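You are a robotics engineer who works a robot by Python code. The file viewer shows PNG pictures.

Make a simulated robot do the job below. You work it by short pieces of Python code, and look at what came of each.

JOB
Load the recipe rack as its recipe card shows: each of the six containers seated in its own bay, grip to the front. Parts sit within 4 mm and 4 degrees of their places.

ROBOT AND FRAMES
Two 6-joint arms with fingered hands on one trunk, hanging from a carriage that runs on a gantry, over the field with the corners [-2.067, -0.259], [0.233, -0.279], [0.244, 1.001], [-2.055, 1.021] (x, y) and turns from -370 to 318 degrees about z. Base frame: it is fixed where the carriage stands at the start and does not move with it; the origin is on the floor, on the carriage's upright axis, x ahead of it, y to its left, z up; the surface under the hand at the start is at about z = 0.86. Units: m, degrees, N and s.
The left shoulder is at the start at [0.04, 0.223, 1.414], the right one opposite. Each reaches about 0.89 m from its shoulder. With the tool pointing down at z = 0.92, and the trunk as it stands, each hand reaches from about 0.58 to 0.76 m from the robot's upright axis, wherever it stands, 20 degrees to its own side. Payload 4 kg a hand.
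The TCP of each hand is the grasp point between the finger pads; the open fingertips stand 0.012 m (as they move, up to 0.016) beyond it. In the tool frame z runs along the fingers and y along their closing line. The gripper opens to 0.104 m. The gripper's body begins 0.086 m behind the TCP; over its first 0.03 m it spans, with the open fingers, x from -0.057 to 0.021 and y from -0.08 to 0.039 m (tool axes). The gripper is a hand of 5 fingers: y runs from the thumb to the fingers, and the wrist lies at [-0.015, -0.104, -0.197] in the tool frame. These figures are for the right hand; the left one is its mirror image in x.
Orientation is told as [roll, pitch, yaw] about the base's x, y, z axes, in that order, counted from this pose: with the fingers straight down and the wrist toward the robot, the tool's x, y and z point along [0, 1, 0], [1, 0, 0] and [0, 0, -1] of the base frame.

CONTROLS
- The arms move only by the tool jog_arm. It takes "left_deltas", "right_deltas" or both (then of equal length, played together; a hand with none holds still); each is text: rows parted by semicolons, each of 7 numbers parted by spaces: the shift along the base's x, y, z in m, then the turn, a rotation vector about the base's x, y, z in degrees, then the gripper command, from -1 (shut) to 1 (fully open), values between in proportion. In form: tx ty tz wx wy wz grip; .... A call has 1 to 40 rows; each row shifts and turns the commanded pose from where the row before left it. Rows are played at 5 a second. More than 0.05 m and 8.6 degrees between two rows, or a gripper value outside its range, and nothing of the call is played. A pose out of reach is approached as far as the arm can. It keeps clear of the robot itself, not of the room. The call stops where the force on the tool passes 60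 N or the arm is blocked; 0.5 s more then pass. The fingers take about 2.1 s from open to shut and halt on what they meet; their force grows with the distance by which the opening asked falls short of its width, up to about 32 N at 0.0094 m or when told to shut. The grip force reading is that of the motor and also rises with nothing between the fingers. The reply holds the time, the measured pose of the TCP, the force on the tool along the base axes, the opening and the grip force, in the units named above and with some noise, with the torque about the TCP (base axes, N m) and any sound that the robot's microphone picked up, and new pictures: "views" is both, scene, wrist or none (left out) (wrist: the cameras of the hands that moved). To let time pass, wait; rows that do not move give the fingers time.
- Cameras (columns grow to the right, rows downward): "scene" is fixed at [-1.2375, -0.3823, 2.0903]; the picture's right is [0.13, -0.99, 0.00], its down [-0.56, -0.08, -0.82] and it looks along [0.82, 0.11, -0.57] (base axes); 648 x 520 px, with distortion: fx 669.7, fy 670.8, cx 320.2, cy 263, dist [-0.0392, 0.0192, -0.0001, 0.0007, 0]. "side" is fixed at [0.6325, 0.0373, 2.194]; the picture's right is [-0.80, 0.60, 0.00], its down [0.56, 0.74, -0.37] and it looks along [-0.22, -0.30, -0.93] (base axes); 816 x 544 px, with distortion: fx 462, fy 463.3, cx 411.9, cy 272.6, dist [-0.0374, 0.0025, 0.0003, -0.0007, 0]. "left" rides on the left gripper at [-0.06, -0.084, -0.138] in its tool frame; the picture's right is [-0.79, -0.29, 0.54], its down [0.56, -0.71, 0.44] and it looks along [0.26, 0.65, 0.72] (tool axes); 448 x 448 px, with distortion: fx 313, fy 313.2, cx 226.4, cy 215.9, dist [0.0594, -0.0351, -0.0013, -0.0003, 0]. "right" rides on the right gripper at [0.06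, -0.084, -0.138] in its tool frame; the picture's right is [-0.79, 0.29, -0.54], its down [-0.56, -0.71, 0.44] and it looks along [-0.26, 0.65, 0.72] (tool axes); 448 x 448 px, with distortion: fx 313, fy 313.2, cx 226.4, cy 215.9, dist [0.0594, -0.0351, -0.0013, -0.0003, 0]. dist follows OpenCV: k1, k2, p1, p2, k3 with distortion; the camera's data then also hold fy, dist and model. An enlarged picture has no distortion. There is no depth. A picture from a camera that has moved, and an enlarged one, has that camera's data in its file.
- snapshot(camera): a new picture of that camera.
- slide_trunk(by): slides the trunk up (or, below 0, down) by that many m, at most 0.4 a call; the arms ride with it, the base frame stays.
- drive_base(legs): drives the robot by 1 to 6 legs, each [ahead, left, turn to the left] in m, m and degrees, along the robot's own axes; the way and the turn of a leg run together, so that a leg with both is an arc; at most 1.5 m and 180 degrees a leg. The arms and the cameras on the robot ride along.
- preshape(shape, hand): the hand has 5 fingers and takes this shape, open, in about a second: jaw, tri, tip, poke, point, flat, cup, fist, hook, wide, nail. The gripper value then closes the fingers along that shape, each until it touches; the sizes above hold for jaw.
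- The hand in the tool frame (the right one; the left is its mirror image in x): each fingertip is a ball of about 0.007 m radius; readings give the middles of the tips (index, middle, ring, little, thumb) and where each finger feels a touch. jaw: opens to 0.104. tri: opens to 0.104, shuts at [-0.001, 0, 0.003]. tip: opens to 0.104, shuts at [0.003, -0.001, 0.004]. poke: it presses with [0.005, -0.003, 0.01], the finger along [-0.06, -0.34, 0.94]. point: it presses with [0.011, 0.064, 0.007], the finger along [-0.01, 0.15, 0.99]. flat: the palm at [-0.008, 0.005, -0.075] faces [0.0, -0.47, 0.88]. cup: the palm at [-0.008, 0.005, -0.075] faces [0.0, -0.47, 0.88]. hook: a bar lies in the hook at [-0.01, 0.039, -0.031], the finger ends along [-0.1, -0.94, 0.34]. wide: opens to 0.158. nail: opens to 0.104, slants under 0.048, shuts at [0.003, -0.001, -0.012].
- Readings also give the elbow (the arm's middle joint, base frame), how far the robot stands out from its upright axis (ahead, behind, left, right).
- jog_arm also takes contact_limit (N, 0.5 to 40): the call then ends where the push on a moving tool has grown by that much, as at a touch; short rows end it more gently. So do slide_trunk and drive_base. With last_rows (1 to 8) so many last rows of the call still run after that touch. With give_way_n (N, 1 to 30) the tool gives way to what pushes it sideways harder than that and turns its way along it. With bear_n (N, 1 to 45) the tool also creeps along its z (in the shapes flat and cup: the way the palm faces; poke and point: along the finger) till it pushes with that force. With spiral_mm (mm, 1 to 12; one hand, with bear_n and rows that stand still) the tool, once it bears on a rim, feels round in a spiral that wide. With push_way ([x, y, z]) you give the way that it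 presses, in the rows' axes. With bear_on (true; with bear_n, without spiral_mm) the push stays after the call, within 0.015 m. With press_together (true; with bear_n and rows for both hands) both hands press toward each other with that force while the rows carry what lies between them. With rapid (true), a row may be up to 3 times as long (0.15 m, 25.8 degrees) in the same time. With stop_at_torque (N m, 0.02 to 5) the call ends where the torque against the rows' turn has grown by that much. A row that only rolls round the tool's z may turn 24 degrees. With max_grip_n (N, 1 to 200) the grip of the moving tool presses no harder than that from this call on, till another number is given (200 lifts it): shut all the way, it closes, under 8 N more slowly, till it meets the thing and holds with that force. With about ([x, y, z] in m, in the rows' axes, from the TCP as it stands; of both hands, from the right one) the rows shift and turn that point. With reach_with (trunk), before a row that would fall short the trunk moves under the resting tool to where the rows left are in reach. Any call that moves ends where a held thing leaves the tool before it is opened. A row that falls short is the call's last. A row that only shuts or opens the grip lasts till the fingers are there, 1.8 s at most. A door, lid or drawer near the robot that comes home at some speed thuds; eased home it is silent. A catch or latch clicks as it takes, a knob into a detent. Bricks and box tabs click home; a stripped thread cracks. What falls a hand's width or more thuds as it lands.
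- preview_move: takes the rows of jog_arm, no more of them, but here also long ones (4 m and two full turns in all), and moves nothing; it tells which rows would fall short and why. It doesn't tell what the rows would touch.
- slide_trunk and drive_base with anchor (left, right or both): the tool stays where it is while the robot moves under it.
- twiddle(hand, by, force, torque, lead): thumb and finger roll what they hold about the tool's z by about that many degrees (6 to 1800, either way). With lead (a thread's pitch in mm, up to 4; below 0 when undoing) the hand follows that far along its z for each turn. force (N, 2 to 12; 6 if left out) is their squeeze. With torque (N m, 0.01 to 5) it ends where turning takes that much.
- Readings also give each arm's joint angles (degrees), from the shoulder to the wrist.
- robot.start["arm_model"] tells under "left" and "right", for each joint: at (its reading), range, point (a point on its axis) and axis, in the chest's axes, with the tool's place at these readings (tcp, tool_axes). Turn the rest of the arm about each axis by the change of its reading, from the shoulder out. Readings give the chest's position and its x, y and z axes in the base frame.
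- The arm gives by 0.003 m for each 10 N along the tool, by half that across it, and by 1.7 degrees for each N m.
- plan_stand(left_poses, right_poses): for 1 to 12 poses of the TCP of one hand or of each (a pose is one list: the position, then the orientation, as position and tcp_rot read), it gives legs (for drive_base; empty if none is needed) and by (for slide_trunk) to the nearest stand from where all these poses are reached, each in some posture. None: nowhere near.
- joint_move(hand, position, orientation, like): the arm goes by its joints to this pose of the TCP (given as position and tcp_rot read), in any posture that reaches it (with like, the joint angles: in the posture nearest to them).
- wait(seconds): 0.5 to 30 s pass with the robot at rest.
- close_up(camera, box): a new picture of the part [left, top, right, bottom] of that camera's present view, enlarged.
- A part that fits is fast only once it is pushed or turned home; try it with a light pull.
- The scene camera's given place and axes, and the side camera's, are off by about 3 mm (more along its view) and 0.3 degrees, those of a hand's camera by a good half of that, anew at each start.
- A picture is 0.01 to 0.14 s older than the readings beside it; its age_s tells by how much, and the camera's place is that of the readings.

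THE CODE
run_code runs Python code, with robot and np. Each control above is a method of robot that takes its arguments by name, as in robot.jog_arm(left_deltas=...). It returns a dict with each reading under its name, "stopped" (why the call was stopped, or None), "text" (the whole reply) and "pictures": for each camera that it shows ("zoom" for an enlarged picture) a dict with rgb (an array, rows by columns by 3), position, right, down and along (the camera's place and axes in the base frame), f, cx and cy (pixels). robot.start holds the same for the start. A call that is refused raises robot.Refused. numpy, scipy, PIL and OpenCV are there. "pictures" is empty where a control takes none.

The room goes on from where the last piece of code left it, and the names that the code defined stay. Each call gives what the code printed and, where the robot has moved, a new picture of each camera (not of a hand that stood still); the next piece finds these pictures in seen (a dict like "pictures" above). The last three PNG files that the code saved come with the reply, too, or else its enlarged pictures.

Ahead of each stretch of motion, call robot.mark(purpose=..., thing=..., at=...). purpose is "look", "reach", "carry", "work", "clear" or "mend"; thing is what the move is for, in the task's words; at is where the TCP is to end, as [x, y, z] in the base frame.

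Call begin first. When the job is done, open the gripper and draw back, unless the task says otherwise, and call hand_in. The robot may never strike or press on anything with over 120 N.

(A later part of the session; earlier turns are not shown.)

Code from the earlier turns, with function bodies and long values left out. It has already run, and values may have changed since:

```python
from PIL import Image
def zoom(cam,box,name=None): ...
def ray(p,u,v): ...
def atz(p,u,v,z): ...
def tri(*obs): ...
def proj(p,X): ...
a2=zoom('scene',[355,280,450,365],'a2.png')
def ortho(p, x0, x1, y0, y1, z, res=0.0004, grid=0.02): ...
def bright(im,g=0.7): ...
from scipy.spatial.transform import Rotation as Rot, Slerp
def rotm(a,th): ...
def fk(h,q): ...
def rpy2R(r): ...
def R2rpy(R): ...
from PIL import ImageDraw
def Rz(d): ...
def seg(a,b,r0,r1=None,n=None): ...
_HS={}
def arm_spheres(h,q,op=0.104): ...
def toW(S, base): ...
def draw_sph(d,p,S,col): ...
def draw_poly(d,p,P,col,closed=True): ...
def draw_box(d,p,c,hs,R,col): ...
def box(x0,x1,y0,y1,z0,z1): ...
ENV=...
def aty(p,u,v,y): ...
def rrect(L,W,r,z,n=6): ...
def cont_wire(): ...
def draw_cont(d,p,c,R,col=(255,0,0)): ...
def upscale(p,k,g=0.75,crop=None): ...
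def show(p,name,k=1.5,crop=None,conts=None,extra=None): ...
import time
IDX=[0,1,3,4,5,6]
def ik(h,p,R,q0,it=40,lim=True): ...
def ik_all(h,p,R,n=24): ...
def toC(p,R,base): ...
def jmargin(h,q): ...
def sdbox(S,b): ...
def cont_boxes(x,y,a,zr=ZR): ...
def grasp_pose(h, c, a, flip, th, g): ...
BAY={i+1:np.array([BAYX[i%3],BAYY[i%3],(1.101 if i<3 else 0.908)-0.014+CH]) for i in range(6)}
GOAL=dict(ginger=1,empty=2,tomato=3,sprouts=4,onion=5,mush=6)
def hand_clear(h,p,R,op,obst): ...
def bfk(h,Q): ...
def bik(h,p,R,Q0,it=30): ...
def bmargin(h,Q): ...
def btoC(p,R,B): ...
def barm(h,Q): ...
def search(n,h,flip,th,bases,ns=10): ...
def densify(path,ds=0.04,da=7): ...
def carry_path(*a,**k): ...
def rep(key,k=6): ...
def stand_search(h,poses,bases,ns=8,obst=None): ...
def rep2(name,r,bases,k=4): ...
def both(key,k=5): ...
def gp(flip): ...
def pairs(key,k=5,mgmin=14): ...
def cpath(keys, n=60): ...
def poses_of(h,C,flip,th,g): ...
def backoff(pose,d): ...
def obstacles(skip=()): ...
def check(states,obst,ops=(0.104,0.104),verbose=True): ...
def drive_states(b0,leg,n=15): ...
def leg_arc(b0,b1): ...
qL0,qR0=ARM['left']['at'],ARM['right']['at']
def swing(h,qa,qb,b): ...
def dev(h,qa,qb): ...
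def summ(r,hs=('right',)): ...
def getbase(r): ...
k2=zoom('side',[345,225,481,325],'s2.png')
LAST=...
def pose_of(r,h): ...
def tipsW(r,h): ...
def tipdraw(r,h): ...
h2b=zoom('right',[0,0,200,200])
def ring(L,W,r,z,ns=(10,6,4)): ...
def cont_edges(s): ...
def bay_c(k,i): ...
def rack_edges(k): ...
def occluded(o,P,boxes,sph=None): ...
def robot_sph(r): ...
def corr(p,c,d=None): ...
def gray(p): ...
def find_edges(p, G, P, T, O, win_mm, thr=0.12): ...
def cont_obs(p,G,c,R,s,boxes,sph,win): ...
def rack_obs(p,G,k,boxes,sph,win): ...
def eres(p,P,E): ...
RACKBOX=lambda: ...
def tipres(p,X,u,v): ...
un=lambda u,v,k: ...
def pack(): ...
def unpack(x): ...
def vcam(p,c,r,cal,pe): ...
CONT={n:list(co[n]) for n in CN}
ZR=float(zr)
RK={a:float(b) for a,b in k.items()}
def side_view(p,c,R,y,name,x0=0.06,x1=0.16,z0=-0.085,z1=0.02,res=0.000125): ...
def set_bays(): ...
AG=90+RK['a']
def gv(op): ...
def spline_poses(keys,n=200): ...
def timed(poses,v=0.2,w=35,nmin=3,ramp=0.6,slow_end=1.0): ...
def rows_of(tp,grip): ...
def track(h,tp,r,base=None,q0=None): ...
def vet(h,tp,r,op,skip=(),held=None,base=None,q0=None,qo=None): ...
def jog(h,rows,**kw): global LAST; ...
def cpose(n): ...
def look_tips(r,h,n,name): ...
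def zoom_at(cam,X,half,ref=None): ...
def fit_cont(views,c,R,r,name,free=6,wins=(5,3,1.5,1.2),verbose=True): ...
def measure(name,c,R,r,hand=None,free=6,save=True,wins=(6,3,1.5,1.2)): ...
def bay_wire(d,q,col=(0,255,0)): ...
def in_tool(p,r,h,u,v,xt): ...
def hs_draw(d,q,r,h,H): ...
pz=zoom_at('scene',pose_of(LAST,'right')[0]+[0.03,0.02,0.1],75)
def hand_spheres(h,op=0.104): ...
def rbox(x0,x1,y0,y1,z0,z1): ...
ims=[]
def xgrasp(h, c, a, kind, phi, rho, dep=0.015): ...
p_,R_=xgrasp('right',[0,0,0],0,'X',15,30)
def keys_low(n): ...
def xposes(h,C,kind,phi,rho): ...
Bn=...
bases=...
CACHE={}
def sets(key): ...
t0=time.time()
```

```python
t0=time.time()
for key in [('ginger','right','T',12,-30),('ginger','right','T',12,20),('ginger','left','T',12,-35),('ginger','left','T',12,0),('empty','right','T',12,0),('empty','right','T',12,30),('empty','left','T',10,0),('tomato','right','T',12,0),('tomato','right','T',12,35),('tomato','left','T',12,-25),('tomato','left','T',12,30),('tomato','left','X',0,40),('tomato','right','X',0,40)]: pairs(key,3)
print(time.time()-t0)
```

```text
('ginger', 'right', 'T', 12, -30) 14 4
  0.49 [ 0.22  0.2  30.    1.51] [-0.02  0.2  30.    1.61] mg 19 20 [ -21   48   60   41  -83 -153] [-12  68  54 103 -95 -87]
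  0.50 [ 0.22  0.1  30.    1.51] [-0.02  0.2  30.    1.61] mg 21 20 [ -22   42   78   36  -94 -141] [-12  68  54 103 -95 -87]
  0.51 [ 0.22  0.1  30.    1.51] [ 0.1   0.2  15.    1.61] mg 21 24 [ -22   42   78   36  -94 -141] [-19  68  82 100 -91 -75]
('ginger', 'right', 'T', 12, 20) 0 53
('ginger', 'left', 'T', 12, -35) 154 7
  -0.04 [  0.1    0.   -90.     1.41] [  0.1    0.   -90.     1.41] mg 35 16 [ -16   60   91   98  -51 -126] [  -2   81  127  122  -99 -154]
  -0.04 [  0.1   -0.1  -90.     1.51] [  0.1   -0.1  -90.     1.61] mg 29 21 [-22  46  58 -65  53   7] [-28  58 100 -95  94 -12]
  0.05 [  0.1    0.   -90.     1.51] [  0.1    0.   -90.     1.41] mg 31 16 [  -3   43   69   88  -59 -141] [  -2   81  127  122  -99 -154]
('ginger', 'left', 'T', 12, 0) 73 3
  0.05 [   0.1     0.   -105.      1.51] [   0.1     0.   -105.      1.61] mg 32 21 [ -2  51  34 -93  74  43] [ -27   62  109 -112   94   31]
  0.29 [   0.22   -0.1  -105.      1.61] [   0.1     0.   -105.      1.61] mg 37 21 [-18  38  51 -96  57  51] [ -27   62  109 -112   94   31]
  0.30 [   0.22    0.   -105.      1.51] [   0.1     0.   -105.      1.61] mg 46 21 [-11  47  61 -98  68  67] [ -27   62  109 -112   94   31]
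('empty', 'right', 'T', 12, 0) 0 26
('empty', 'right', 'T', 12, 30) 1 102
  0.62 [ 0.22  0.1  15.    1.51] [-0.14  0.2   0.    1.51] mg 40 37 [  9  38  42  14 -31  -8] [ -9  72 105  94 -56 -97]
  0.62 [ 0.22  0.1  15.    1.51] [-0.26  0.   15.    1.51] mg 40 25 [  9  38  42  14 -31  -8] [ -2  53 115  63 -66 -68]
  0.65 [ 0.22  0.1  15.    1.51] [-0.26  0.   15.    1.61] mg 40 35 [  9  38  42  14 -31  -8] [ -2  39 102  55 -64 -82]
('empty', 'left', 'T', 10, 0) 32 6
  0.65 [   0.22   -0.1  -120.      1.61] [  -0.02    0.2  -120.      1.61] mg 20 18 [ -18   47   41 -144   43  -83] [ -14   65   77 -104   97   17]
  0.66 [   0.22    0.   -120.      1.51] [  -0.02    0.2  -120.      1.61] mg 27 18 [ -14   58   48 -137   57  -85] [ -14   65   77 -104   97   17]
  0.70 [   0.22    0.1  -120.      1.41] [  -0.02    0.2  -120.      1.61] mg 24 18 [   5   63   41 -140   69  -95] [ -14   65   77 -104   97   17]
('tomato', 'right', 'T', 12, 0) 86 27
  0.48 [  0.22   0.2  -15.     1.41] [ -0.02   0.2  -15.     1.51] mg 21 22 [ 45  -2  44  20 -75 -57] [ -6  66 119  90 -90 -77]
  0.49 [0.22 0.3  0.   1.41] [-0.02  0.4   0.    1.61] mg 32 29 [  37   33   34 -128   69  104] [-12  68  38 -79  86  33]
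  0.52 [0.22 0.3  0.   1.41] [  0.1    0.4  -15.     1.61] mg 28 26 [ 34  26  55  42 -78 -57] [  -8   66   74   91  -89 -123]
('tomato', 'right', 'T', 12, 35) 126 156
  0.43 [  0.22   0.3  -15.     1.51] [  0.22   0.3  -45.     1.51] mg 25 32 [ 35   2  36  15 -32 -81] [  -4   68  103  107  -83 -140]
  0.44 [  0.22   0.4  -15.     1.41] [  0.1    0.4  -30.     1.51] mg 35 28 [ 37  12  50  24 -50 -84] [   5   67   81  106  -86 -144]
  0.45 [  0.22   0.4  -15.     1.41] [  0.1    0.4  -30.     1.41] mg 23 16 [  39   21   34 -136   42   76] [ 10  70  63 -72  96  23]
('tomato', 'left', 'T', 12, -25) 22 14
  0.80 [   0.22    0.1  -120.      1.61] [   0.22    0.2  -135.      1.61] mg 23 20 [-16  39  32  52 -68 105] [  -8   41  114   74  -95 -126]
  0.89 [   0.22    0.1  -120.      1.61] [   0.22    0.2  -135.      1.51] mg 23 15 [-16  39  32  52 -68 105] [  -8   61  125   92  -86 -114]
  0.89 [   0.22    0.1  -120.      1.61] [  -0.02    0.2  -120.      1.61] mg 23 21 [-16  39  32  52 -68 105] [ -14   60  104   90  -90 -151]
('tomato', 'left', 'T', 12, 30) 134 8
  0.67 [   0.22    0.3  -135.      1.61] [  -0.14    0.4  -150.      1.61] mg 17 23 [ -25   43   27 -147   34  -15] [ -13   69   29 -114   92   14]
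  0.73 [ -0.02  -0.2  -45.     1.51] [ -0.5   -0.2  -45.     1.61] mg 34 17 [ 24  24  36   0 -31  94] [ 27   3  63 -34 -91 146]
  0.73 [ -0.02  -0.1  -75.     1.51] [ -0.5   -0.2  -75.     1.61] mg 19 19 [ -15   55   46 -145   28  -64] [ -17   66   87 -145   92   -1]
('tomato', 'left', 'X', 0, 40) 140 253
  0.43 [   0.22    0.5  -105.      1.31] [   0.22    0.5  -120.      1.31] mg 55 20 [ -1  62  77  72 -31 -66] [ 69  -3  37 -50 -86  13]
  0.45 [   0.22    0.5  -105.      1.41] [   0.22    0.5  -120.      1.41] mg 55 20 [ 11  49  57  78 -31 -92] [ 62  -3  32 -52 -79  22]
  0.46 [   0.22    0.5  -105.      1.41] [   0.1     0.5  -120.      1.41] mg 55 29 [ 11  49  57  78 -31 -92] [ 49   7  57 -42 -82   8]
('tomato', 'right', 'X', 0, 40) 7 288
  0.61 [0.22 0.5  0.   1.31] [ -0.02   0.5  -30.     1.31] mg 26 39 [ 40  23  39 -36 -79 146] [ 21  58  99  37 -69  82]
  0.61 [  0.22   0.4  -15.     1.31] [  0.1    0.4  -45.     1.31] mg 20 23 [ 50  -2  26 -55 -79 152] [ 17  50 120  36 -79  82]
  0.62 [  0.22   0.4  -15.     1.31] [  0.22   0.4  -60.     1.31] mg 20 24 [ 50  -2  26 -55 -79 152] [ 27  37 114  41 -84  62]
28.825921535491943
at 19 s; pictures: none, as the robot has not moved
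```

```python
Bn=np.array([[x,y,a,z] for x in(0.18,0.22) for y in np.arange(0.42,0.66,0.03) for a in np.arange(-66,-35,5) for z in(1.24,1.28,1.32,1.36,1.40,1.44)])
up=lambda P,d:(P[0]+[0,0,d],P[1])
for phi,rho in[(12,35),(12,42),(8,42),(12,48)]:
    A_=xposes('right',cpath(keys_low('onion'),30),'X',phi,rho);B_=xposes('right',cpath(keys_low('sprouts'),34),'X',phi,rho)
    for nm,pp in(('both',[up(A_[0],0.04)]+A_+[up(B_[0],0.05)]+B_),):
        r=stand_search('right',densify(pp),Bn,8)
        ok=(r['cl']>0.02)&(r['sc']>0.025);print(phi,rho,nm,ok.sum())
        for i in list(np.argsort(-(r['mg']-r['tr']/25+50)*ok)[:5]): print('  ',Bn[r['bi'][i]],'mg %.0f cl %.3f sc %.3f tr %.0f'%(r['mg'][i],r['cl'][i],r['sc'][i],r['tr'][i]),np.round(r['Qs'][i][IDX]),np.round(r['Qe'][i][IDX]))
```

```text
12 35 both 38
   [  0.22   0.51 -46.     1.44] mg 11 cl 0.070 sc 0.037 tr 484 [  10.   14.   70.  -40. -104.  152.] [ 38.  11.  34.  -1. -14.  52.]
   [  0.22   0.54 -41.     1.44] mg 11 cl 0.071 sc 0.064 tr 505 [   8.   21.   68.  -32. -104.  155.] [ 41.  17.  27.   9. -11.  46.]
   [  0.22   0.48 -46.     1.44] mg 9 cl 0.069 sc 0.026 tr 457 [   5.   13.   76.  -41. -106.  152.] [ 30.  10.  48.  -6. -19.  57.]
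   [  0.22   0.54 -46.     1.4 ] mg 9 cl 0.068 sc 0.044 tr 473 [  13.   17.   71.  -39. -106.  147.] [ 43.  13.  34.   6. -18.  45.]
   [  0.22   0.51 -41.     1.44] mg 8 cl 0.070 sc 0.051 tr 457 [   4.   20.   75.  -33. -107.  155.] [ 30.  16.  44.  -1. -17.  58.]
12 42 both 77
   [  0.22   0.54 -51.     1.36] mg 12 cl 0.048 sc 0.032 tr 488 [  16.   12.   73.  -51. -103.  145.] [ 45.  10.  38.  20. -21.  33.]
   [  0.22   0.54 -46.     1.4 ] mg 13 cl 0.050 sc 0.052 tr 508 [  11.   16.   71.  -44. -102.  152.] [ 42.  15.  36.  26. -16.  31.]
   [  0.22   0.57 -51.     1.32] mg 11 cl 0.047 sc 0.036 tr 488 [  21.   14.   72.  -50. -104.  140.] [ 53.  11.  30.  24. -23.  28.]
   [  0.22   0.51 -46.     1.4 ] mg 10 cl 0.049 sc 0.040 tr 476 [   7.   15.   77.  -45. -105.  152.] [ 33.  13.  49.  14. -20.  44.]
   [  0.22   0.57 -46.     1.36] mg 11 cl 0.048 sc 0.061 tr 501 [  15.   19.   71.  -43. -104.  148.] [ 49.  17.  31.  30. -19.  26.]
8 42 both 72
   [  0.22   0.54 -46.     1.4 ] mg 13 cl 0.062 sc 0.054 tr 493 [  10.   17.   75.  -41. -102.  153.] [ 43.  15.  35.  27. -20.  32.]
   [  0.22   0.54 -51.     1.36] mg 12 cl 0.060 sc 0.033 tr 478 [  15.   13.   76.  -47. -103.  146.] [ 47.  10.  36.  21. -25.  34.]
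   [  0.22   0.51 -51.     1.4 ] mg 11 cl 0.061 sc 0.029 tr 487 [  10.   10.   76.  -49. -101.  150.] [ 41.   9.  40.  19. -23.  36.]
   [  0.22   0.51 -51.     1.36] mg 10 cl 0.060 sc 0.025 tr 453 [  11.   11.   83.  -49. -105.  145.] [ 39.   9.  51.  15. -31.  42.]
   [  0.22   0.51 -46.     1.4 ] mg 10 cl 0.061 sc 0.042 tr 464 [   5.   16.   81.  -42. -105.  153.] [ 34.  14.  50.  17. -25.  44.]
12 48 both 83
   [  0.22   0.57 -51.     1.32] mg 14 cl 0.030 sc 0.045 tr 518 [  19.   13.   72.  -54. -101.  145.] [ 53.  13.  30.  41. -21.  16.]
   [  0.22   0.54 -51.     1.32] mg 12 cl 0.029 sc 0.036 tr 480 [  15.   12.   79.  -55. -103.  144.] [ 42.  12.  49.  27. -26.  33.]
   [  0.22   0.57 -51.     1.28] mg 11 cl 0.029 sc 0.042 tr 474 [  20.   15.   78.  -54. -104.  139.] [ 50.  14.  43.  30. -28.  30.]
   [  0.22   0.57 -46.     1.36] mg 14 cl 0.031 sc 0.069 tr 551 [  13.   18.   71.  -47. -101.  152.] [ 49.  19.  29.  52. -18.   9.]
   [  0.22   0.51 -51.     1.36] mg 11 cl 0.030 sc 0.028 tr 499 [  10.    9.   79.  -57. -101.  149.] [ 36.  10.  52.  25. -23.  34.]
at 19 s; pictures: none, as the robot has not moved
```

```python
def own_clear(h,p,R,op,c,Rc):
    H=hand_spheres(h,op);X=(H[:,:3]@R.T+p-c)@Rc
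    d=np.abs(X[:,:2])-np.array([0.081-0.024,0.0515-0.024]);s2=np.linalg.norm(np.maximum(d,0),axis=1)+np.minimum(d.max(1),0)-0.024
    wall=np.abs(s2+0.0031)-0.0031;dz=np.maximum(X[:,2],0);rim=np.where(dz>0,np.hypot(np.maximum(wall,0),dz),wall)-H[:,3]
    Xs=np.c_[X,H[:,3]]
    hd=np.minimum(sdbox(Xs,box(0.08,0.128,-0.0108,0.0108,-0.0125,0)),sdbox(Xs,(np.array([0.1255,0,-0.033]),np.array([0.008,0.0108,0.033]),rotm([0,1,0],-0.166))))
    return rim,hd,H
for phi,rho in[(10,40),(12,40),(14,40),(12,35)]:
    G=xgrasp('right',*cpose('onion'),'X',phi,rho)
    for op in(0.08,0.056):
        rim,hd,H=own_clear('right',*G,op,*cpose('onion'));nt=H[:,2]<-0.012
        print(phi,rho,op,'all %.4f %.4f'%(rim.min(),hd.min()),'non-tip %.4f %.4f'%(rim[nt].min(),hd[nt].min()),H[nt][rim[nt].argmin()])
PHI,RHO=12,40
S1b=np.array([0.218,0.52,-46,1.41]);G=xgrasp('right',*cpose('onion'),'X',PHI,RHO);pre=up(G,0.06)
pc,Rc=toC(*pre,S1b);b=getbase(LAST);tgt=(Rz(b[2])@pc+[b[0],b[1],b[3]],Rz(b[2])@Rc);print(tgt[0],R2rpy(tgt[1]))
P0=pose_of(LAST,'right')
mid=(P0[0]+(tgt[0]-P0[0])*[0.1,0.1,0.25],Slerp([0,1],Rot.from_matrix([P0[1],tgt[1]]))(0.12).as_matrix())
tp=timed(spline_poses([P0,mid,tgt]),v=0.2,w=36)
Q=vet('right',tp,LAST,0.08)
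S1h=S1b.copy();S1h[3]=b[3];leg=leg_arc(b,S1h);print(leg)
check([(bb,qL0,Q[-1]) for bb in drive_states(b,leg)]+[(S1b,qL0,Q[-1])],obstacles());
```

```text
10 40 0.08 all -0.0009 0.0084 non-tip -0.0009 0.0087 [-0.029   0.024  -0.036   0.0085]
10 40 0.056 all -0.0033 -0.0029 non-tip -0.0009 -0.0003 [-0.029   0.024  -0.036   0.0085]
12 40 0.08 all -0.0003 0.0079 non-tip -0.0003 0.0087 [-0.029   0.024  -0.036   0.0085]
12 40 0.056 all -0.0040 -0.0033 non-tip -0.0003 -0.0002 [-0.029   0.024  -0.036   0.0085]
14 40 0.08 all 0.0004 0.0073 non-tip 0.0004 0.0086 [-0.029   0.024  -0.036   0.0085]
14 40 0.056 all -0.0047 -0.0037 non-tip 0.0004 -0.0002 [-0.029   0.024  -0.036   0.0085]
12 35 0.08 all -0.0003 0.0079 non-tip -0.0003 0.0090 [-0.029   0.024  -0.036   0.0085]
12 35 0.056 all -0.0038 -0.0033 non-tip -0.0003 0.0001 [-0.029   0.024  -0.036   0.0085]
[ 0.2523 -0.2056  1.1258] [ 40.     -12.     179.8107]
rows 16 ikerr 0.0000 maxstep 6 qend [   9.   16.   77.  -44. -106.  149.] {'right hand': (0.023, 'onion0', 0), 'right arm': (0.147, 'onion1', 0), 'right trunk': (0.143, '', 16), 'right jm': (8.508, '', 13), 'arm-arm': (0.324, '', 16)}
[-0.017945694640125014, 0.048129492704314915, -15.86069231621159]
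{'left hand': (0.085, 'wall', 0), 'left arm': (0.138, 'wall', 0), 'left trunk': (0.116, '', 15), 'left jm': (0.09, '', 0), 'right hand': (0.026, 'onion1', 15), 'right arm': (0.115, 'table', 15), 'right trunk': (0.143, '', 0), 'right jm': (8.567, '', 15), 'arm-arm': (0.324, '', 15), 'body': (0.464, 'wall', 14)}
at 19 s; pictures: none, as the robot has not moved
```

```python
def xg(h,c,a,kind,phi,rho,dep=0.0145,off=(0,0,0)):
    Rc=Rz(a) if np.isscalar(a) else a
    return xgrasp(h,np.array(c)+Rc@np.array(off,float),Rc,kind,phi,rho,dep)
OFFX=(0.001,0.002,0)
Bn=np.array([[0.22,y,a,z] for y in np.arange(0.48,0.60,0.02) for a in np.arange(-52,-38,3) for z in(1.36,1.39,1.42,1.45)])
for phi,rho in[(14,38),(15,36)]:
    G=xg('right',*cpose('onion'),'X',phi,rho,off=OFFX);rim,hd,H=own_clear('right',*G,0.08,*cpose('onion'));print(rim.min(),hd.min())
    A_=xposes('right',cpath(keys_low('onion'),30),'X',phi,rho);B_=xposes('right',cpath(keys_low('sprouts'),34),'X',phi,rho)
    r=stand_search('right',densify([up(A_[0],0.06)]+A_+[up(B_[0],0.05)]+B_),Bn,8)
    ok=(r['cl']>0.02)&(r['sc']>0.025)
    for i in list(np.argsort(-(r['mg']-r['tr']/25+50)*ok)[:5]): print('  ',Bn[r['bi'][i]],'mg %.0f cl %.3f sc %.3f tr %.0f'%(r['mg'][i],r['cl'][i],r['sc'][i],r['tr'][i]),np.round(r['Qs'][i][IDX]),np.round(r['Qe'][i][IDX]))
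```

```text
0.002389729550818488 0.008310527744841232
   [  0.22   0.52 -49.     1.42] mg 11 cl 0.056 sc 0.033 tr 521 [  13.   12.   70.  -48. -104.  147.] [ 43.   9.  30.   8. -11.  41.]
   [  0.22   0.5  -46.     1.45] mg 11 cl 0.057 sc 0.037 tr 519 [   8.   13.   72.  -45. -104.  152.] [36. 11. 34. -1. -8. 53.]
   [  0.22   0.5  -49.     1.42] mg 10 cl 0.054 sc 0.027 tr 495 [  10.   11.   74.  -49. -105.  147.] [ 36.   8.  41.   1. -15.  48.]
   [  0.22   0.5  -49.     1.45] mg 12 cl 0.058 sc 0.030 tr 546 [  11.   10.   69.  -48. -102.  151.] [41.  8. 25.  2. -5. 46.]
   [  0.22   0.48 -46.     1.45] mg 9 cl 0.056 sc 0.029 tr 497 [   5.   12.   76.  -46. -106.  152.] [ 30.  10.  43.  -6. -11.  59.]
0.0027902944239934085 0.007985628160526455
   [  0.22   0.52 -49.     1.42] mg 10 cl 0.058 sc 0.031 tr 518 [  14.   12.   69.  -47. -105.  146.] [43.  8. 28. -3. -9. 50.]
   [  0.22   0.5  -46.     1.45] mg 10 cl 0.059 sc 0.035 tr 515 [   9.   13.   70.  -44. -105.  151.] [ 36.  10.  30. -20.  -5.  70.]
   [  0.22   0.5  -49.     1.42] mg 8 cl 0.056 sc 0.025 tr 489 [  11.   11.   73.  -48. -107.  145.] [ 36.   8.  40.  -6. -14.  54.]
   [  0.22   0.48 -46.     1.45] mg 8 cl 0.058 sc 0.028 tr 490 [   6.   12.   75.  -45. -107.  150.] [ 30.   9.  41. -17. -10.  67.]
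   [  0.22   0.54 -49.     1.39] mg 9 cl 0.056 sc 0.034 tr 504 [  17.   14.   70.  -47. -106.  142.] [ 45.  10.  30.   4. -13.  44.]
at 19 s; pictures: none, as the robot has not moved
```

```python
PHI,RHO=14,38
S1b=np.array([0.22,0.515,-47,1.41]);G=xg('right',*cpose('onion'),'X',PHI,RHO,off=OFFX);pre=up(G,0.075)
pc,Rc=toC(*pre,S1b);b=getbase(LAST);tgt=(Rz(b[2])@pc+[b[0],b[1],b[3]],Rz(b[2])@Rc)
P0=pose_of(LAST,'right')
mid=(P0[0]+(tgt[0]-P0[0])*[0.1,0.1,0.25],Slerp([0,1],Rot.from_matrix([P0[1],tgt[1]]))(0.12).as_matrix())
tp=timed(spline_poses([P0,mid,tgt]),v=0.2,w=36)
Q=vet('right',tp,LAST,0.08)
S1h=S1b.copy();S1h[3]=b[3];leg=leg_arc(b,S1h)
check([(bb,qL0,Q[-1]) for bb in drive_states(b,leg)]+[(S1b,qL0,Q[-1])],obstacles());
robot.mark(purpose='mend',thing='spring onion container: new hold after the slip',at=[float(v) for v in G[0]])
r=jog('right',rows_of(tp,gv(0.08)))
if not r['stopped']:
    r=robot.drive_base(legs=[leg]);summ(r)
    r=robot.slide_trunk(by=float(1.41-r['chest position'][2]));summ(r);LAST=r
print(pre[0],R2rpy(pre[1]))
```

```text
rows 16 ikerr 0.0000 maxstep 6 qend [  10.   15.   78.  -46. -109.  144.] {'right hand': (0.023, 'onion0', 0), 'right arm': (0.147, 'onion1', 0), 'right trunk': (0.139, '', 16), 'right jm': (5.952, '', 13), 'arm-arm': (0.321, '', 16)}
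{'left hand': (0.085, 'wall', 0), 'left arm': (0.138, 'wall', 0), 'left trunk': (0.116, '', 15), 'left jm': (0.09, '', 0), 'right hand': (0.036, 'onion1', 15), 'right arm': (0.128, 'table', 15), 'right trunk': (0.139, '', 0), 'right jm': (5.999, '', 15), 'arm-arm': (0.321, '', 0), 'body': (0.462, 'wall', 15)}
t 22.8 stopped None base [0.2002, 0.4701, -30.0] chest [0.2025, 0.4711, 1.5607]
right p [0.2633, -0.199, 1.1392] rot [38.2, -14.3, -179.4] F [-0.2, 1.0, -0.8] T [0.0, 0.01, 0.0] open 0.0812 grip 0.1 q [10.8, 14.5, 0.0, 77.1, -45.9, -108.9, 144.7]
t 24.3 stopped None base [0.2196, 0.5145, -47.2] chest [0.2187, 0.5147, 1.5608]
right p [0.0825, -0.144, 1.14] rot [37.9, -14.2, 163.7] F [0.2, 0.2, -0.6] T [-0.03, 0.01, 0.01] open 0.0812 grip 0.0 q [10.7, 14.5, 0.0, 77.3, -45.9, -108.9, 144.5]
t 26.7 stopped None base [0.2197, 0.5146, -47.2] chest [0.2201, 0.5151, 1.412]
right p [0.0817, -0.1446, 0.9899] rot [37.9, -14.2, 163.7] F [-0.1, 0.2, -0.1] T [0.02, 0.04, -0.01] open 0.0812 grip 0.0 q [10.7, 14.4, 0.0, 77.1, -45.9, -108.8, 144.7]
[ 0.0827 -0.1432  0.9893] [ 38.   -14.   163.95]
at 27 s; pictures: scene, right, left, side
```

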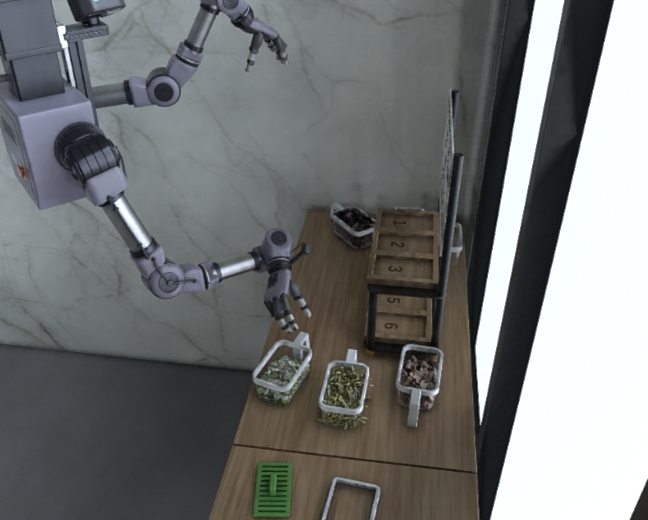

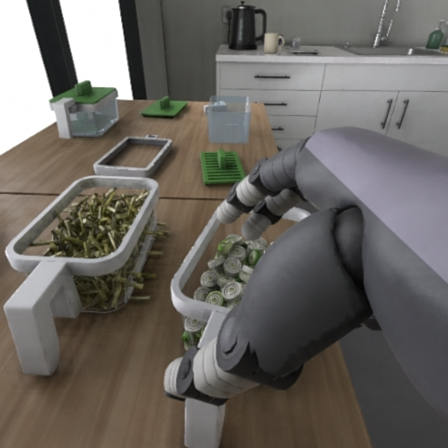

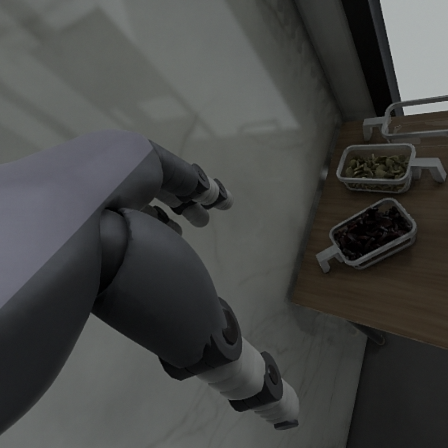

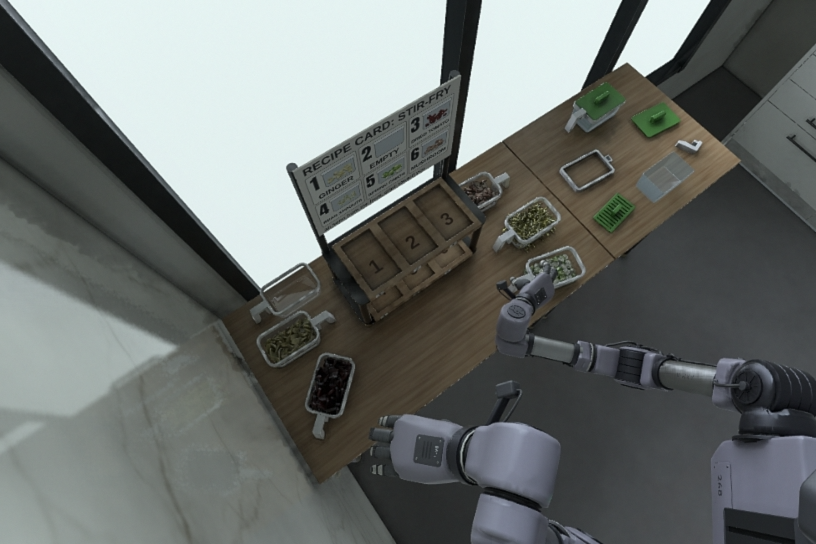

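```python
l1a=zoom('left',[300,100,448,290]);RL1=LAST
P0=pose_of(LAST,'right')
tp=timed(spline_poses([P0,up(G,0.022)]),v=0.1)
r=jog('right',rows_of(tp,gv(0.08)))
tp=timed(spline_poses([pose_of(r,'right'),G]),v=0.03,ramp=0.2)
r=jog('right',rows_of(tp,gv(0.08)),contact_limit=3)
print(G[0],R2rpy(G[1]));print([l for l in r['text'].split('\n') if 'touch' in l],r['right_fingertips'])
def tips_in(r,h,c,R): return (tipsW(r,h)-c)@R
print(tips_in(r,'right',*cpose('onion')))
p=zoom_at('scene',G[0]+[0,0,0.02],45);show(p,'s1.png',1.5,conts={'o':CONT['onion'][:3]},extra=tipdraw(r,'right'))
```

```text
t 28.2 stopped None base [0.2197, 0.5147, -47.2] chest [0.2201, 0.5151, 1.4119]
right p [0.081, -0.1421, 0.9348] rot [38.0, -14.3, 163.7] F [-0.3, 0.1, 0.5] T [0.03, -0.01, -0.01] open 0.0812 grip 0.1 q [11.1, 12.4, 0.0, 67.1, -45.8, -102.5, 152.2]
t 29.5 stopped None base [0.2197, 0.5146, -47.2] chest [0.2202, 0.515, 1.4119]
right p [0.0845, -0.1435, 0.9151] rot [38.3, -13.7, 164.0] F [1.1, 0.0, -0.6] T [0.02, 0.02, -0.04] open 0.0812 grip 0.1 q [11.9, 11.7, 0.0, 62.6, -45.9, -99.4, 155.3]
[ 0.0827 -0.1432  0.9143] [ 38.   -14.   163.95]
['right_touch: [-, -, [-0.0258, 0.0305, -0.0309], -, -]'] [[0.0102, 0.047, 0.0035], [-0.0098, 0.0471, 0.004], [-0.026, -0.007, -0.0568], [-0.0415, -0.0084, -0.062], [0.0, -0.0482, 0.0029]]
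[[ 0.0627 -0.0066 -0.0043]
 [ 0.0595  0.0088 -0.0167]
 [ 0.121   0.0592  0.0071]
 [ 0.121   0.0746  0.0014]
 [ 0.1538  0.0018 -0.0326]]
at 30 s; pictures: scene, right, side, s1.png
```

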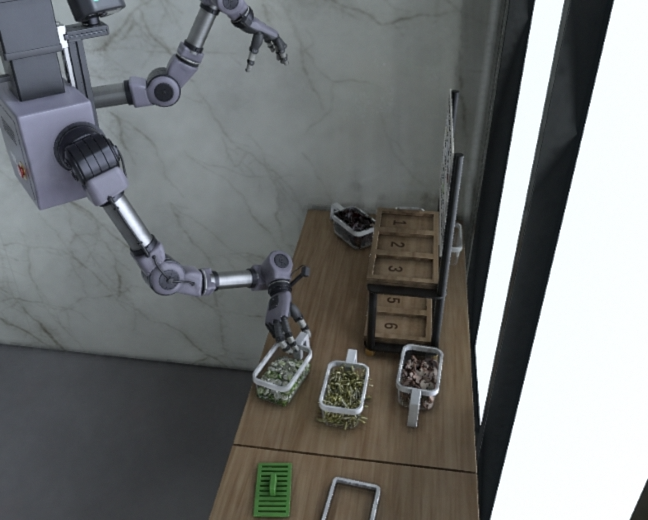

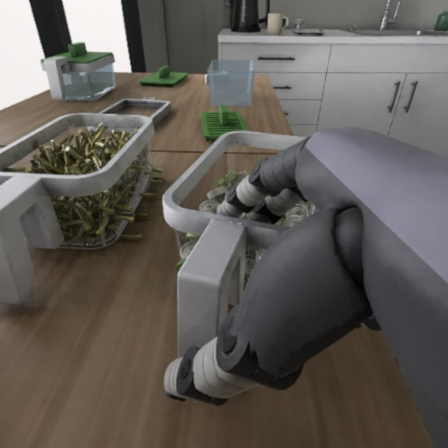

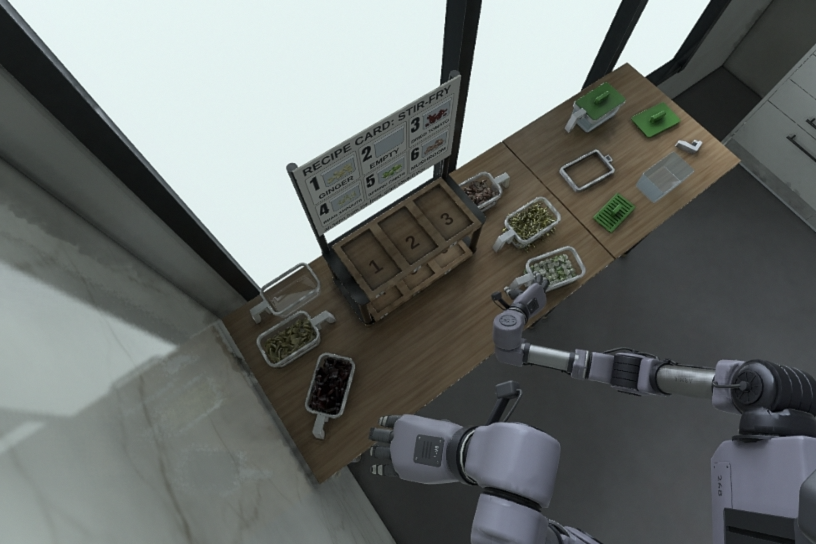

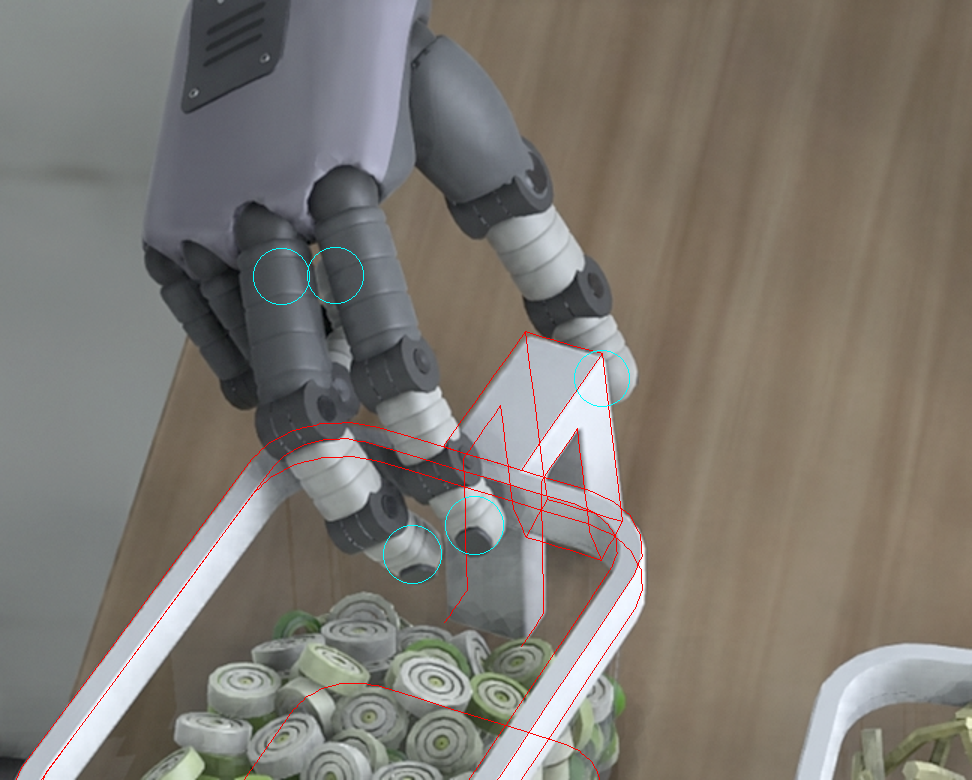

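```python
def touches(r,h):
    l=[l for l in r['text'].split('\n') if l.startswith(h+'_touch')]
    if not l: return [None]*5
    return eval(l[0].split(':',1)[1].replace('-,','None,').replace('-]','None]'))
def touch_in(r,h,c,R):
    p,RR=pose_of(r,h);return [None if t is None else np.round(((RR@np.array(t)+p)-c)@R,4) for t in touches(r,h)]
print(touch_in(r,'right',*cpose('onion')))
r=jog('right',['0 0 0 0 0 0 -1']*2)
c,R,V=measure('onion',*cpose('onion'),r,'right')
print(r['right_fingertips']);print(tips_in(r,'right',c,R));print(touch_in(r,'right',c,R))
```

```text
[None, None, array([ 0.0798,  0.043 , -0.0037]), None, None]
t 32.0 stopped None base [0.2197, 0.5146, -47.2] chest [0.2202, 0.515, 1.4119]
right p [0.0847, -0.1435, 0.9153] rot [38.4, -13.3, 164.0] F [0.8, 0.4, 1.1] T [-0.06, -0.22, -0.01] open 0.0516 grip 31.6 q [11.8, 11.8, 0.0, 63.0, -45.7, -99.3, 155.4]
onion c [-0.0199 -0.1174  0.9338] roll,pitch(+=nose up),heading [  0.16   0.22 -16.3 ] n [93, 100, 64] med [0.19, 0.17, 0.5]
[[0.0095, 0.0407, 0.0037], [-0.009, 0.0395, 0.0044], [-0.0262, -0.0068, -0.0603], [-0.042, -0.0088, -0.0648], [0.0002, -0.0294, 0.0032]]
[[ 0.0689 -0.0056 -0.0059]
 [ 0.0673  0.0084 -0.0179]
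 [ 0.1211  0.0624  0.0104]
 [ 0.1216  0.0776  0.0038]
 [ 0.1359  0.0023 -0.027 ]]
[array([ 0.0725, -0.0062, -0.0064]), array([ 0.0714,  0.0102, -0.0181]), None, None, array([ 0.1299,  0.0022, -0.0275])]
at 32 s; pictures: scene, right, side
```

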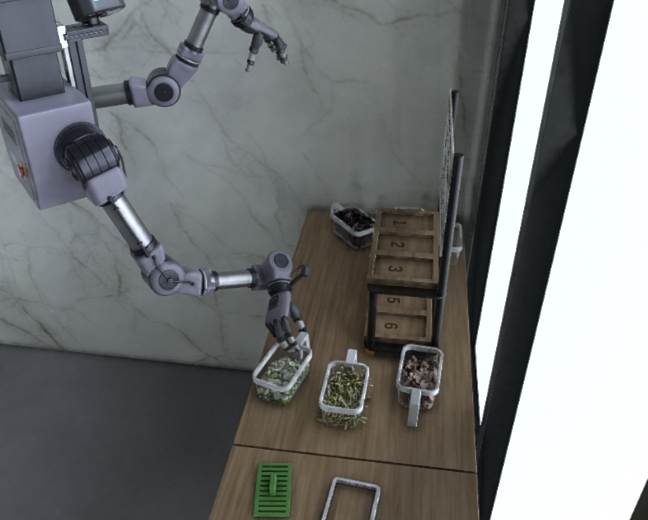

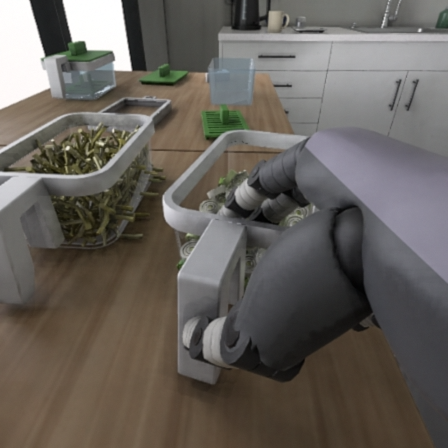

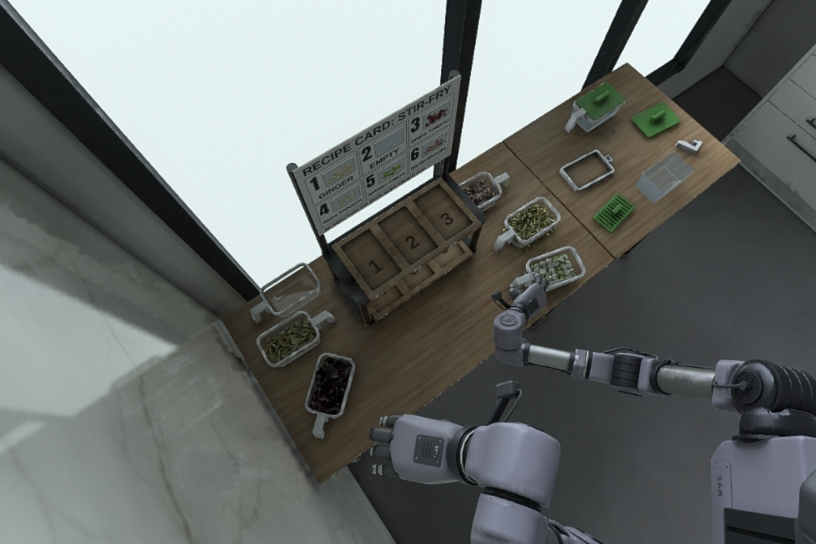

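```python
def rel(r,h,c,R):
    p,RR=pose_of(r,h);return RR.T@(c-p),RR.T@R
def apply(P,H): return P[0]+P[1]@H[0],P[1]@H[1]
def tool_for(c,R,H):
    Rt=R@H[1].T;return np.array(c)-Rt@H[0],Rt
HELD=rel(r,'right',c,R)
robot.mark(purpose='carry',thing='spring onion container to bay 5',at=[float(v) for v in tool_for(BAY[5],Rz(AG),HELD)[0]])
r=jog('right',['0 0 %.4f 0 0 0 -1'%d for d in(0.002,0.006,0.008,0.007,0.002)])
c,R,V=measure('onion',*apply(pose_of(r,'right'),HELD),r,'right',wins=(12,8,5,3,1.5,1.2))
print(r['right_fingertips']);print(tips_in(r,'right',c,R));print(touch_in(r,'right',c,R))
```

```text
t 33.3 stopped None base [0.2197, 0.5146, -47.2] chest [0.2202, 0.5152, 1.4119]
right p [0.0829, -0.1437, 0.9393] rot [38.2, -13.6, 164.1] F [0.6, 0.2, -2.7] T [-0.1, -0.3, 0.01] open 0.0491 grip 31.5 q [11.0, 12.5, 0.0, 68.4, -45.7, -102.6, 151.5]
onion c [-0.0202 -0.118   0.9597] roll,pitch(+=nose up),heading [  0.99   1.09 -15.6 ] n [92, 95, 67] med [0.13, 0.14, 0.58]
[[0.009, 0.0402, 0.0034], [-0.009, 0.0395, 0.0044], [-0.0275, -0.0056, -0.0659], [-0.0423, -0.007, -0.0711], [-0.0012, -0.0292, 0.0022]]
[[ 0.0679 -0.0061 -0.0067]
 [ 0.0661  0.0072 -0.0187]
 [ 0.1199  0.0655  0.0133]
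 [ 0.1202  0.0803  0.0077]
 [ 0.1345  0.0019 -0.0271]]
[array([ 0.0707, -0.0081, -0.0073]), array([ 0.0705,  0.0088, -0.0193]), None, None, array([ 0.1304,  0.0008, -0.0275])]
at 33 s; pictures: scene, right, side
```

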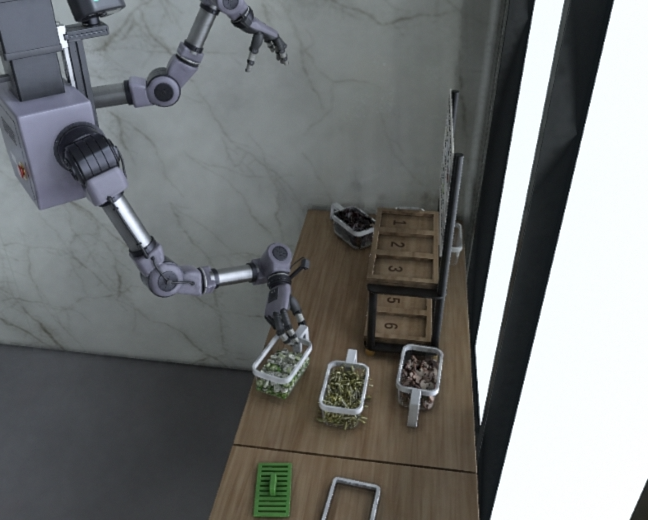

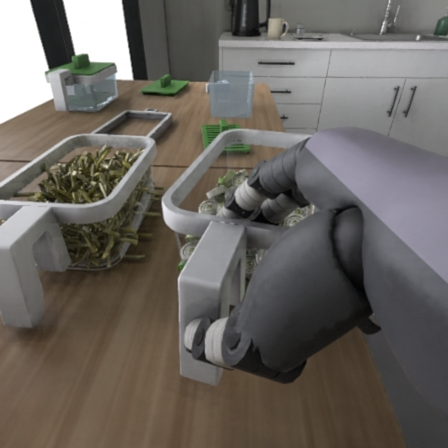

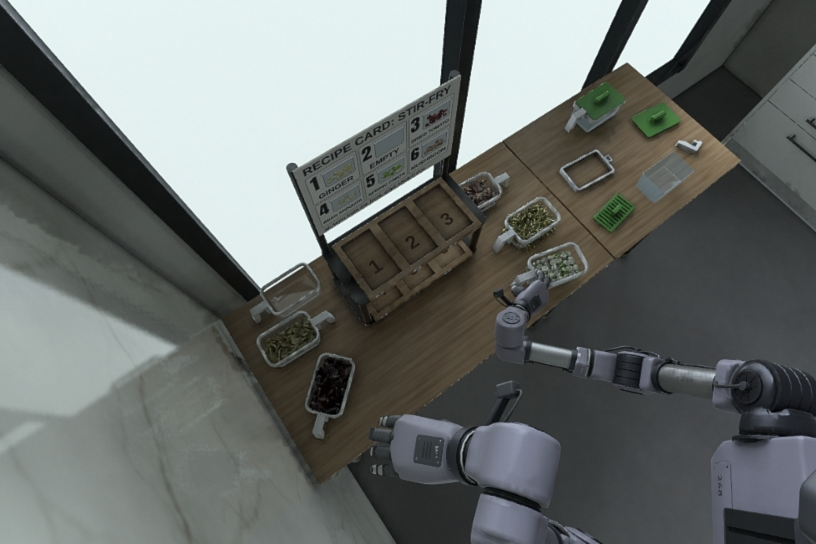

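```python
def carry_poses(r,h,H,keys):
    # keys: container x,y,z,heading; starts from the present pose
    P0=pose_of(r,h);return spline_poses([P0]+[tool_for(k[:3],Rz(k[3]),H) for k in keys])
HELD=rel(r,'right',c,R);b5=BAY[5];zi=b5[2]+0.032
K=[[0.03,-0.122,zi-0.012,-4],[0.19,-0.155,zi,52],[b5[0]-0.012,-0.195,zi,86],[b5[0]+0.0014,-0.26,zi,AG]]
tp=timed(carry_poses(r,'right',HELD,K),v=0.15,w=28,ramp=0.8)
Q=vet('right',tp,r,0.056,skip=('onion',),held=HELD);print(np.round(Q[::3][:,IDX]))
```

```text
rows 25 ikerr 0.0000 maxstep 9 qend [ -3.  19.  98.   1. -35.  65.] {'right hand': (0.062, 'table', 0), 'right arm': (0.082, 'table', 0), 'right trunk': (0.103, '', 13), 'right jm': (12.58, '', 1), 'arm-arm': (0.308, '', 11)}
  load {'table': (0.024, 0), 'low': (0.019, 23)}
[[  11.   13.   68.  -45. -102.  152.]
 [   9.   10.   75.  -49. -102.  147.]
 [   3.    4.   87.  -57.  -93.  136.]
 [  -4.    0.   96.  -61.  -80.  127.]
 [ -10.   -1.  103.  -59.  -65.  117.]
 [ -14.    1.  106.  -50.  -53.  106.]
 [ -14.    5.  108.  -34.  -43.   90.]
 [ -11.   13.  107.   -9.  -37.   70.]
 [  -3.   19.   99.    0.  -35.   65.]]
at 33 s; pictures: none, as the robot has not moved
```

```python
r=jog('right',rows_of(tp,-1))
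c,R,V=measure('onion',*apply(pose_of(r,'right'),HELD),r,'right',wins=(8,5,3,1.5,1.2))
print(tips_in(r,'right',c,R));print(apply(pose_of(r,'right'),HELD)[0])
Image.open('m.png').save('m1.png')
```

```text
t 38.7 stopped None base [0.2197, 0.5147, -47.2] chest [0.2202, 0.5152, 1.4119]
right p [0.3183, -0.1523, 0.9858] rot [38.8, -12.4, -91.2] F [0.9, 0.0, -2.4] T [0.29, 0.02, 0.01] open 0.0483 grip 32.1 q [-2.4, 18.5, 0.0, 98.4, 0.9, -36.1, 64.6]
onion c [ 0.321  -0.2611  1.0041] roll,pitch(+=nose up),heading [-0.01  0.58 88.7 ] n [66, 40, 45] med [0.1, 0.23, 0.4]
[[ 0.0702 -0.0041 -0.0061]
 [ 0.0696  0.0106 -0.0188]
 [ 0.1213  0.0679  0.015 ]
 [ 0.1216  0.0827  0.0096]
 [ 0.1376  0.0037 -0.0253]]
[ 0.3197 -0.2589  1.004 ]
at 39 s; pictures: scene, right, side
```

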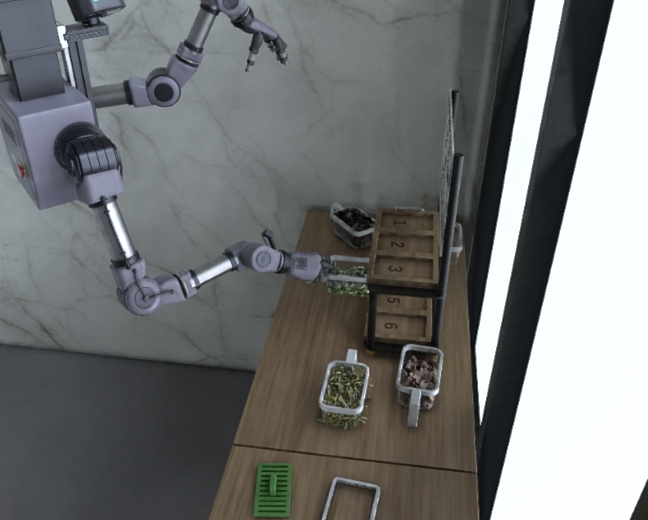

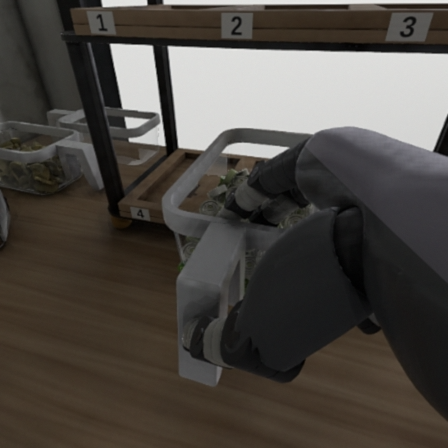

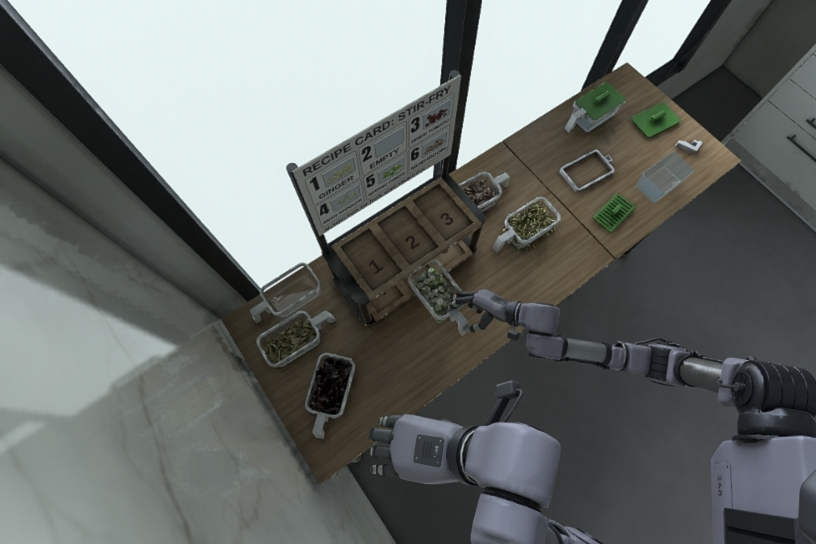

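```python
def overlay(V,c,R,name='m.png',Hh=500):
    ims=[]
    for q in V:
        qq,I=upscale(q,Hh/q['rgb'].shape[0]);d=ImageDraw.Draw(I);draw_cont(d,qq,c,R);bay_wire(d,qq);ims.append(np.array(I.resize((I.size[0],Hh))))
    Image.fromarray(np.hstack(ims)).save(name)
def measure(name,c,R,r,hand=None,free=6,wins=(6,3,1.5,1.2),save='m.png'):
    V=[zoom_at('side',c+R@[0.02,0,-0.02],68),zoom_at('scene',c+R@[0.02,0,-0.02],58)]
    c,R=fit_cont(V,c,R,r,name,free,wins)
    if hand: V.append(corr(zoom(hand,[0,0,448,448]),hand))
    if save: overlay(V,c,R,save)
    return c,R,V
c1f,R1f=fit_cont(V[:2],c,R,r,'onion',6,(2,1.2));overlay(V,c1f,R1f)
hz=corr(zoom('right',[50,0,290,240]),'right');q,I=upscale(hz,2);d=ImageDraw.Draw(I)
for k_ in('low','upp','uppp'):draw_box(d,q,*ENV[k_],(255,0,0))
bay_wire(d,q);I.save('s1.png')
```

```text
onion c [ 0.321  -0.2614  1.0042] roll,pitch(+=nose up),heading [-0.06  0.32 88.65] n [65, 40] med [0.08, 0.19]
at 39 s; pictures: m.png, s1.png
```

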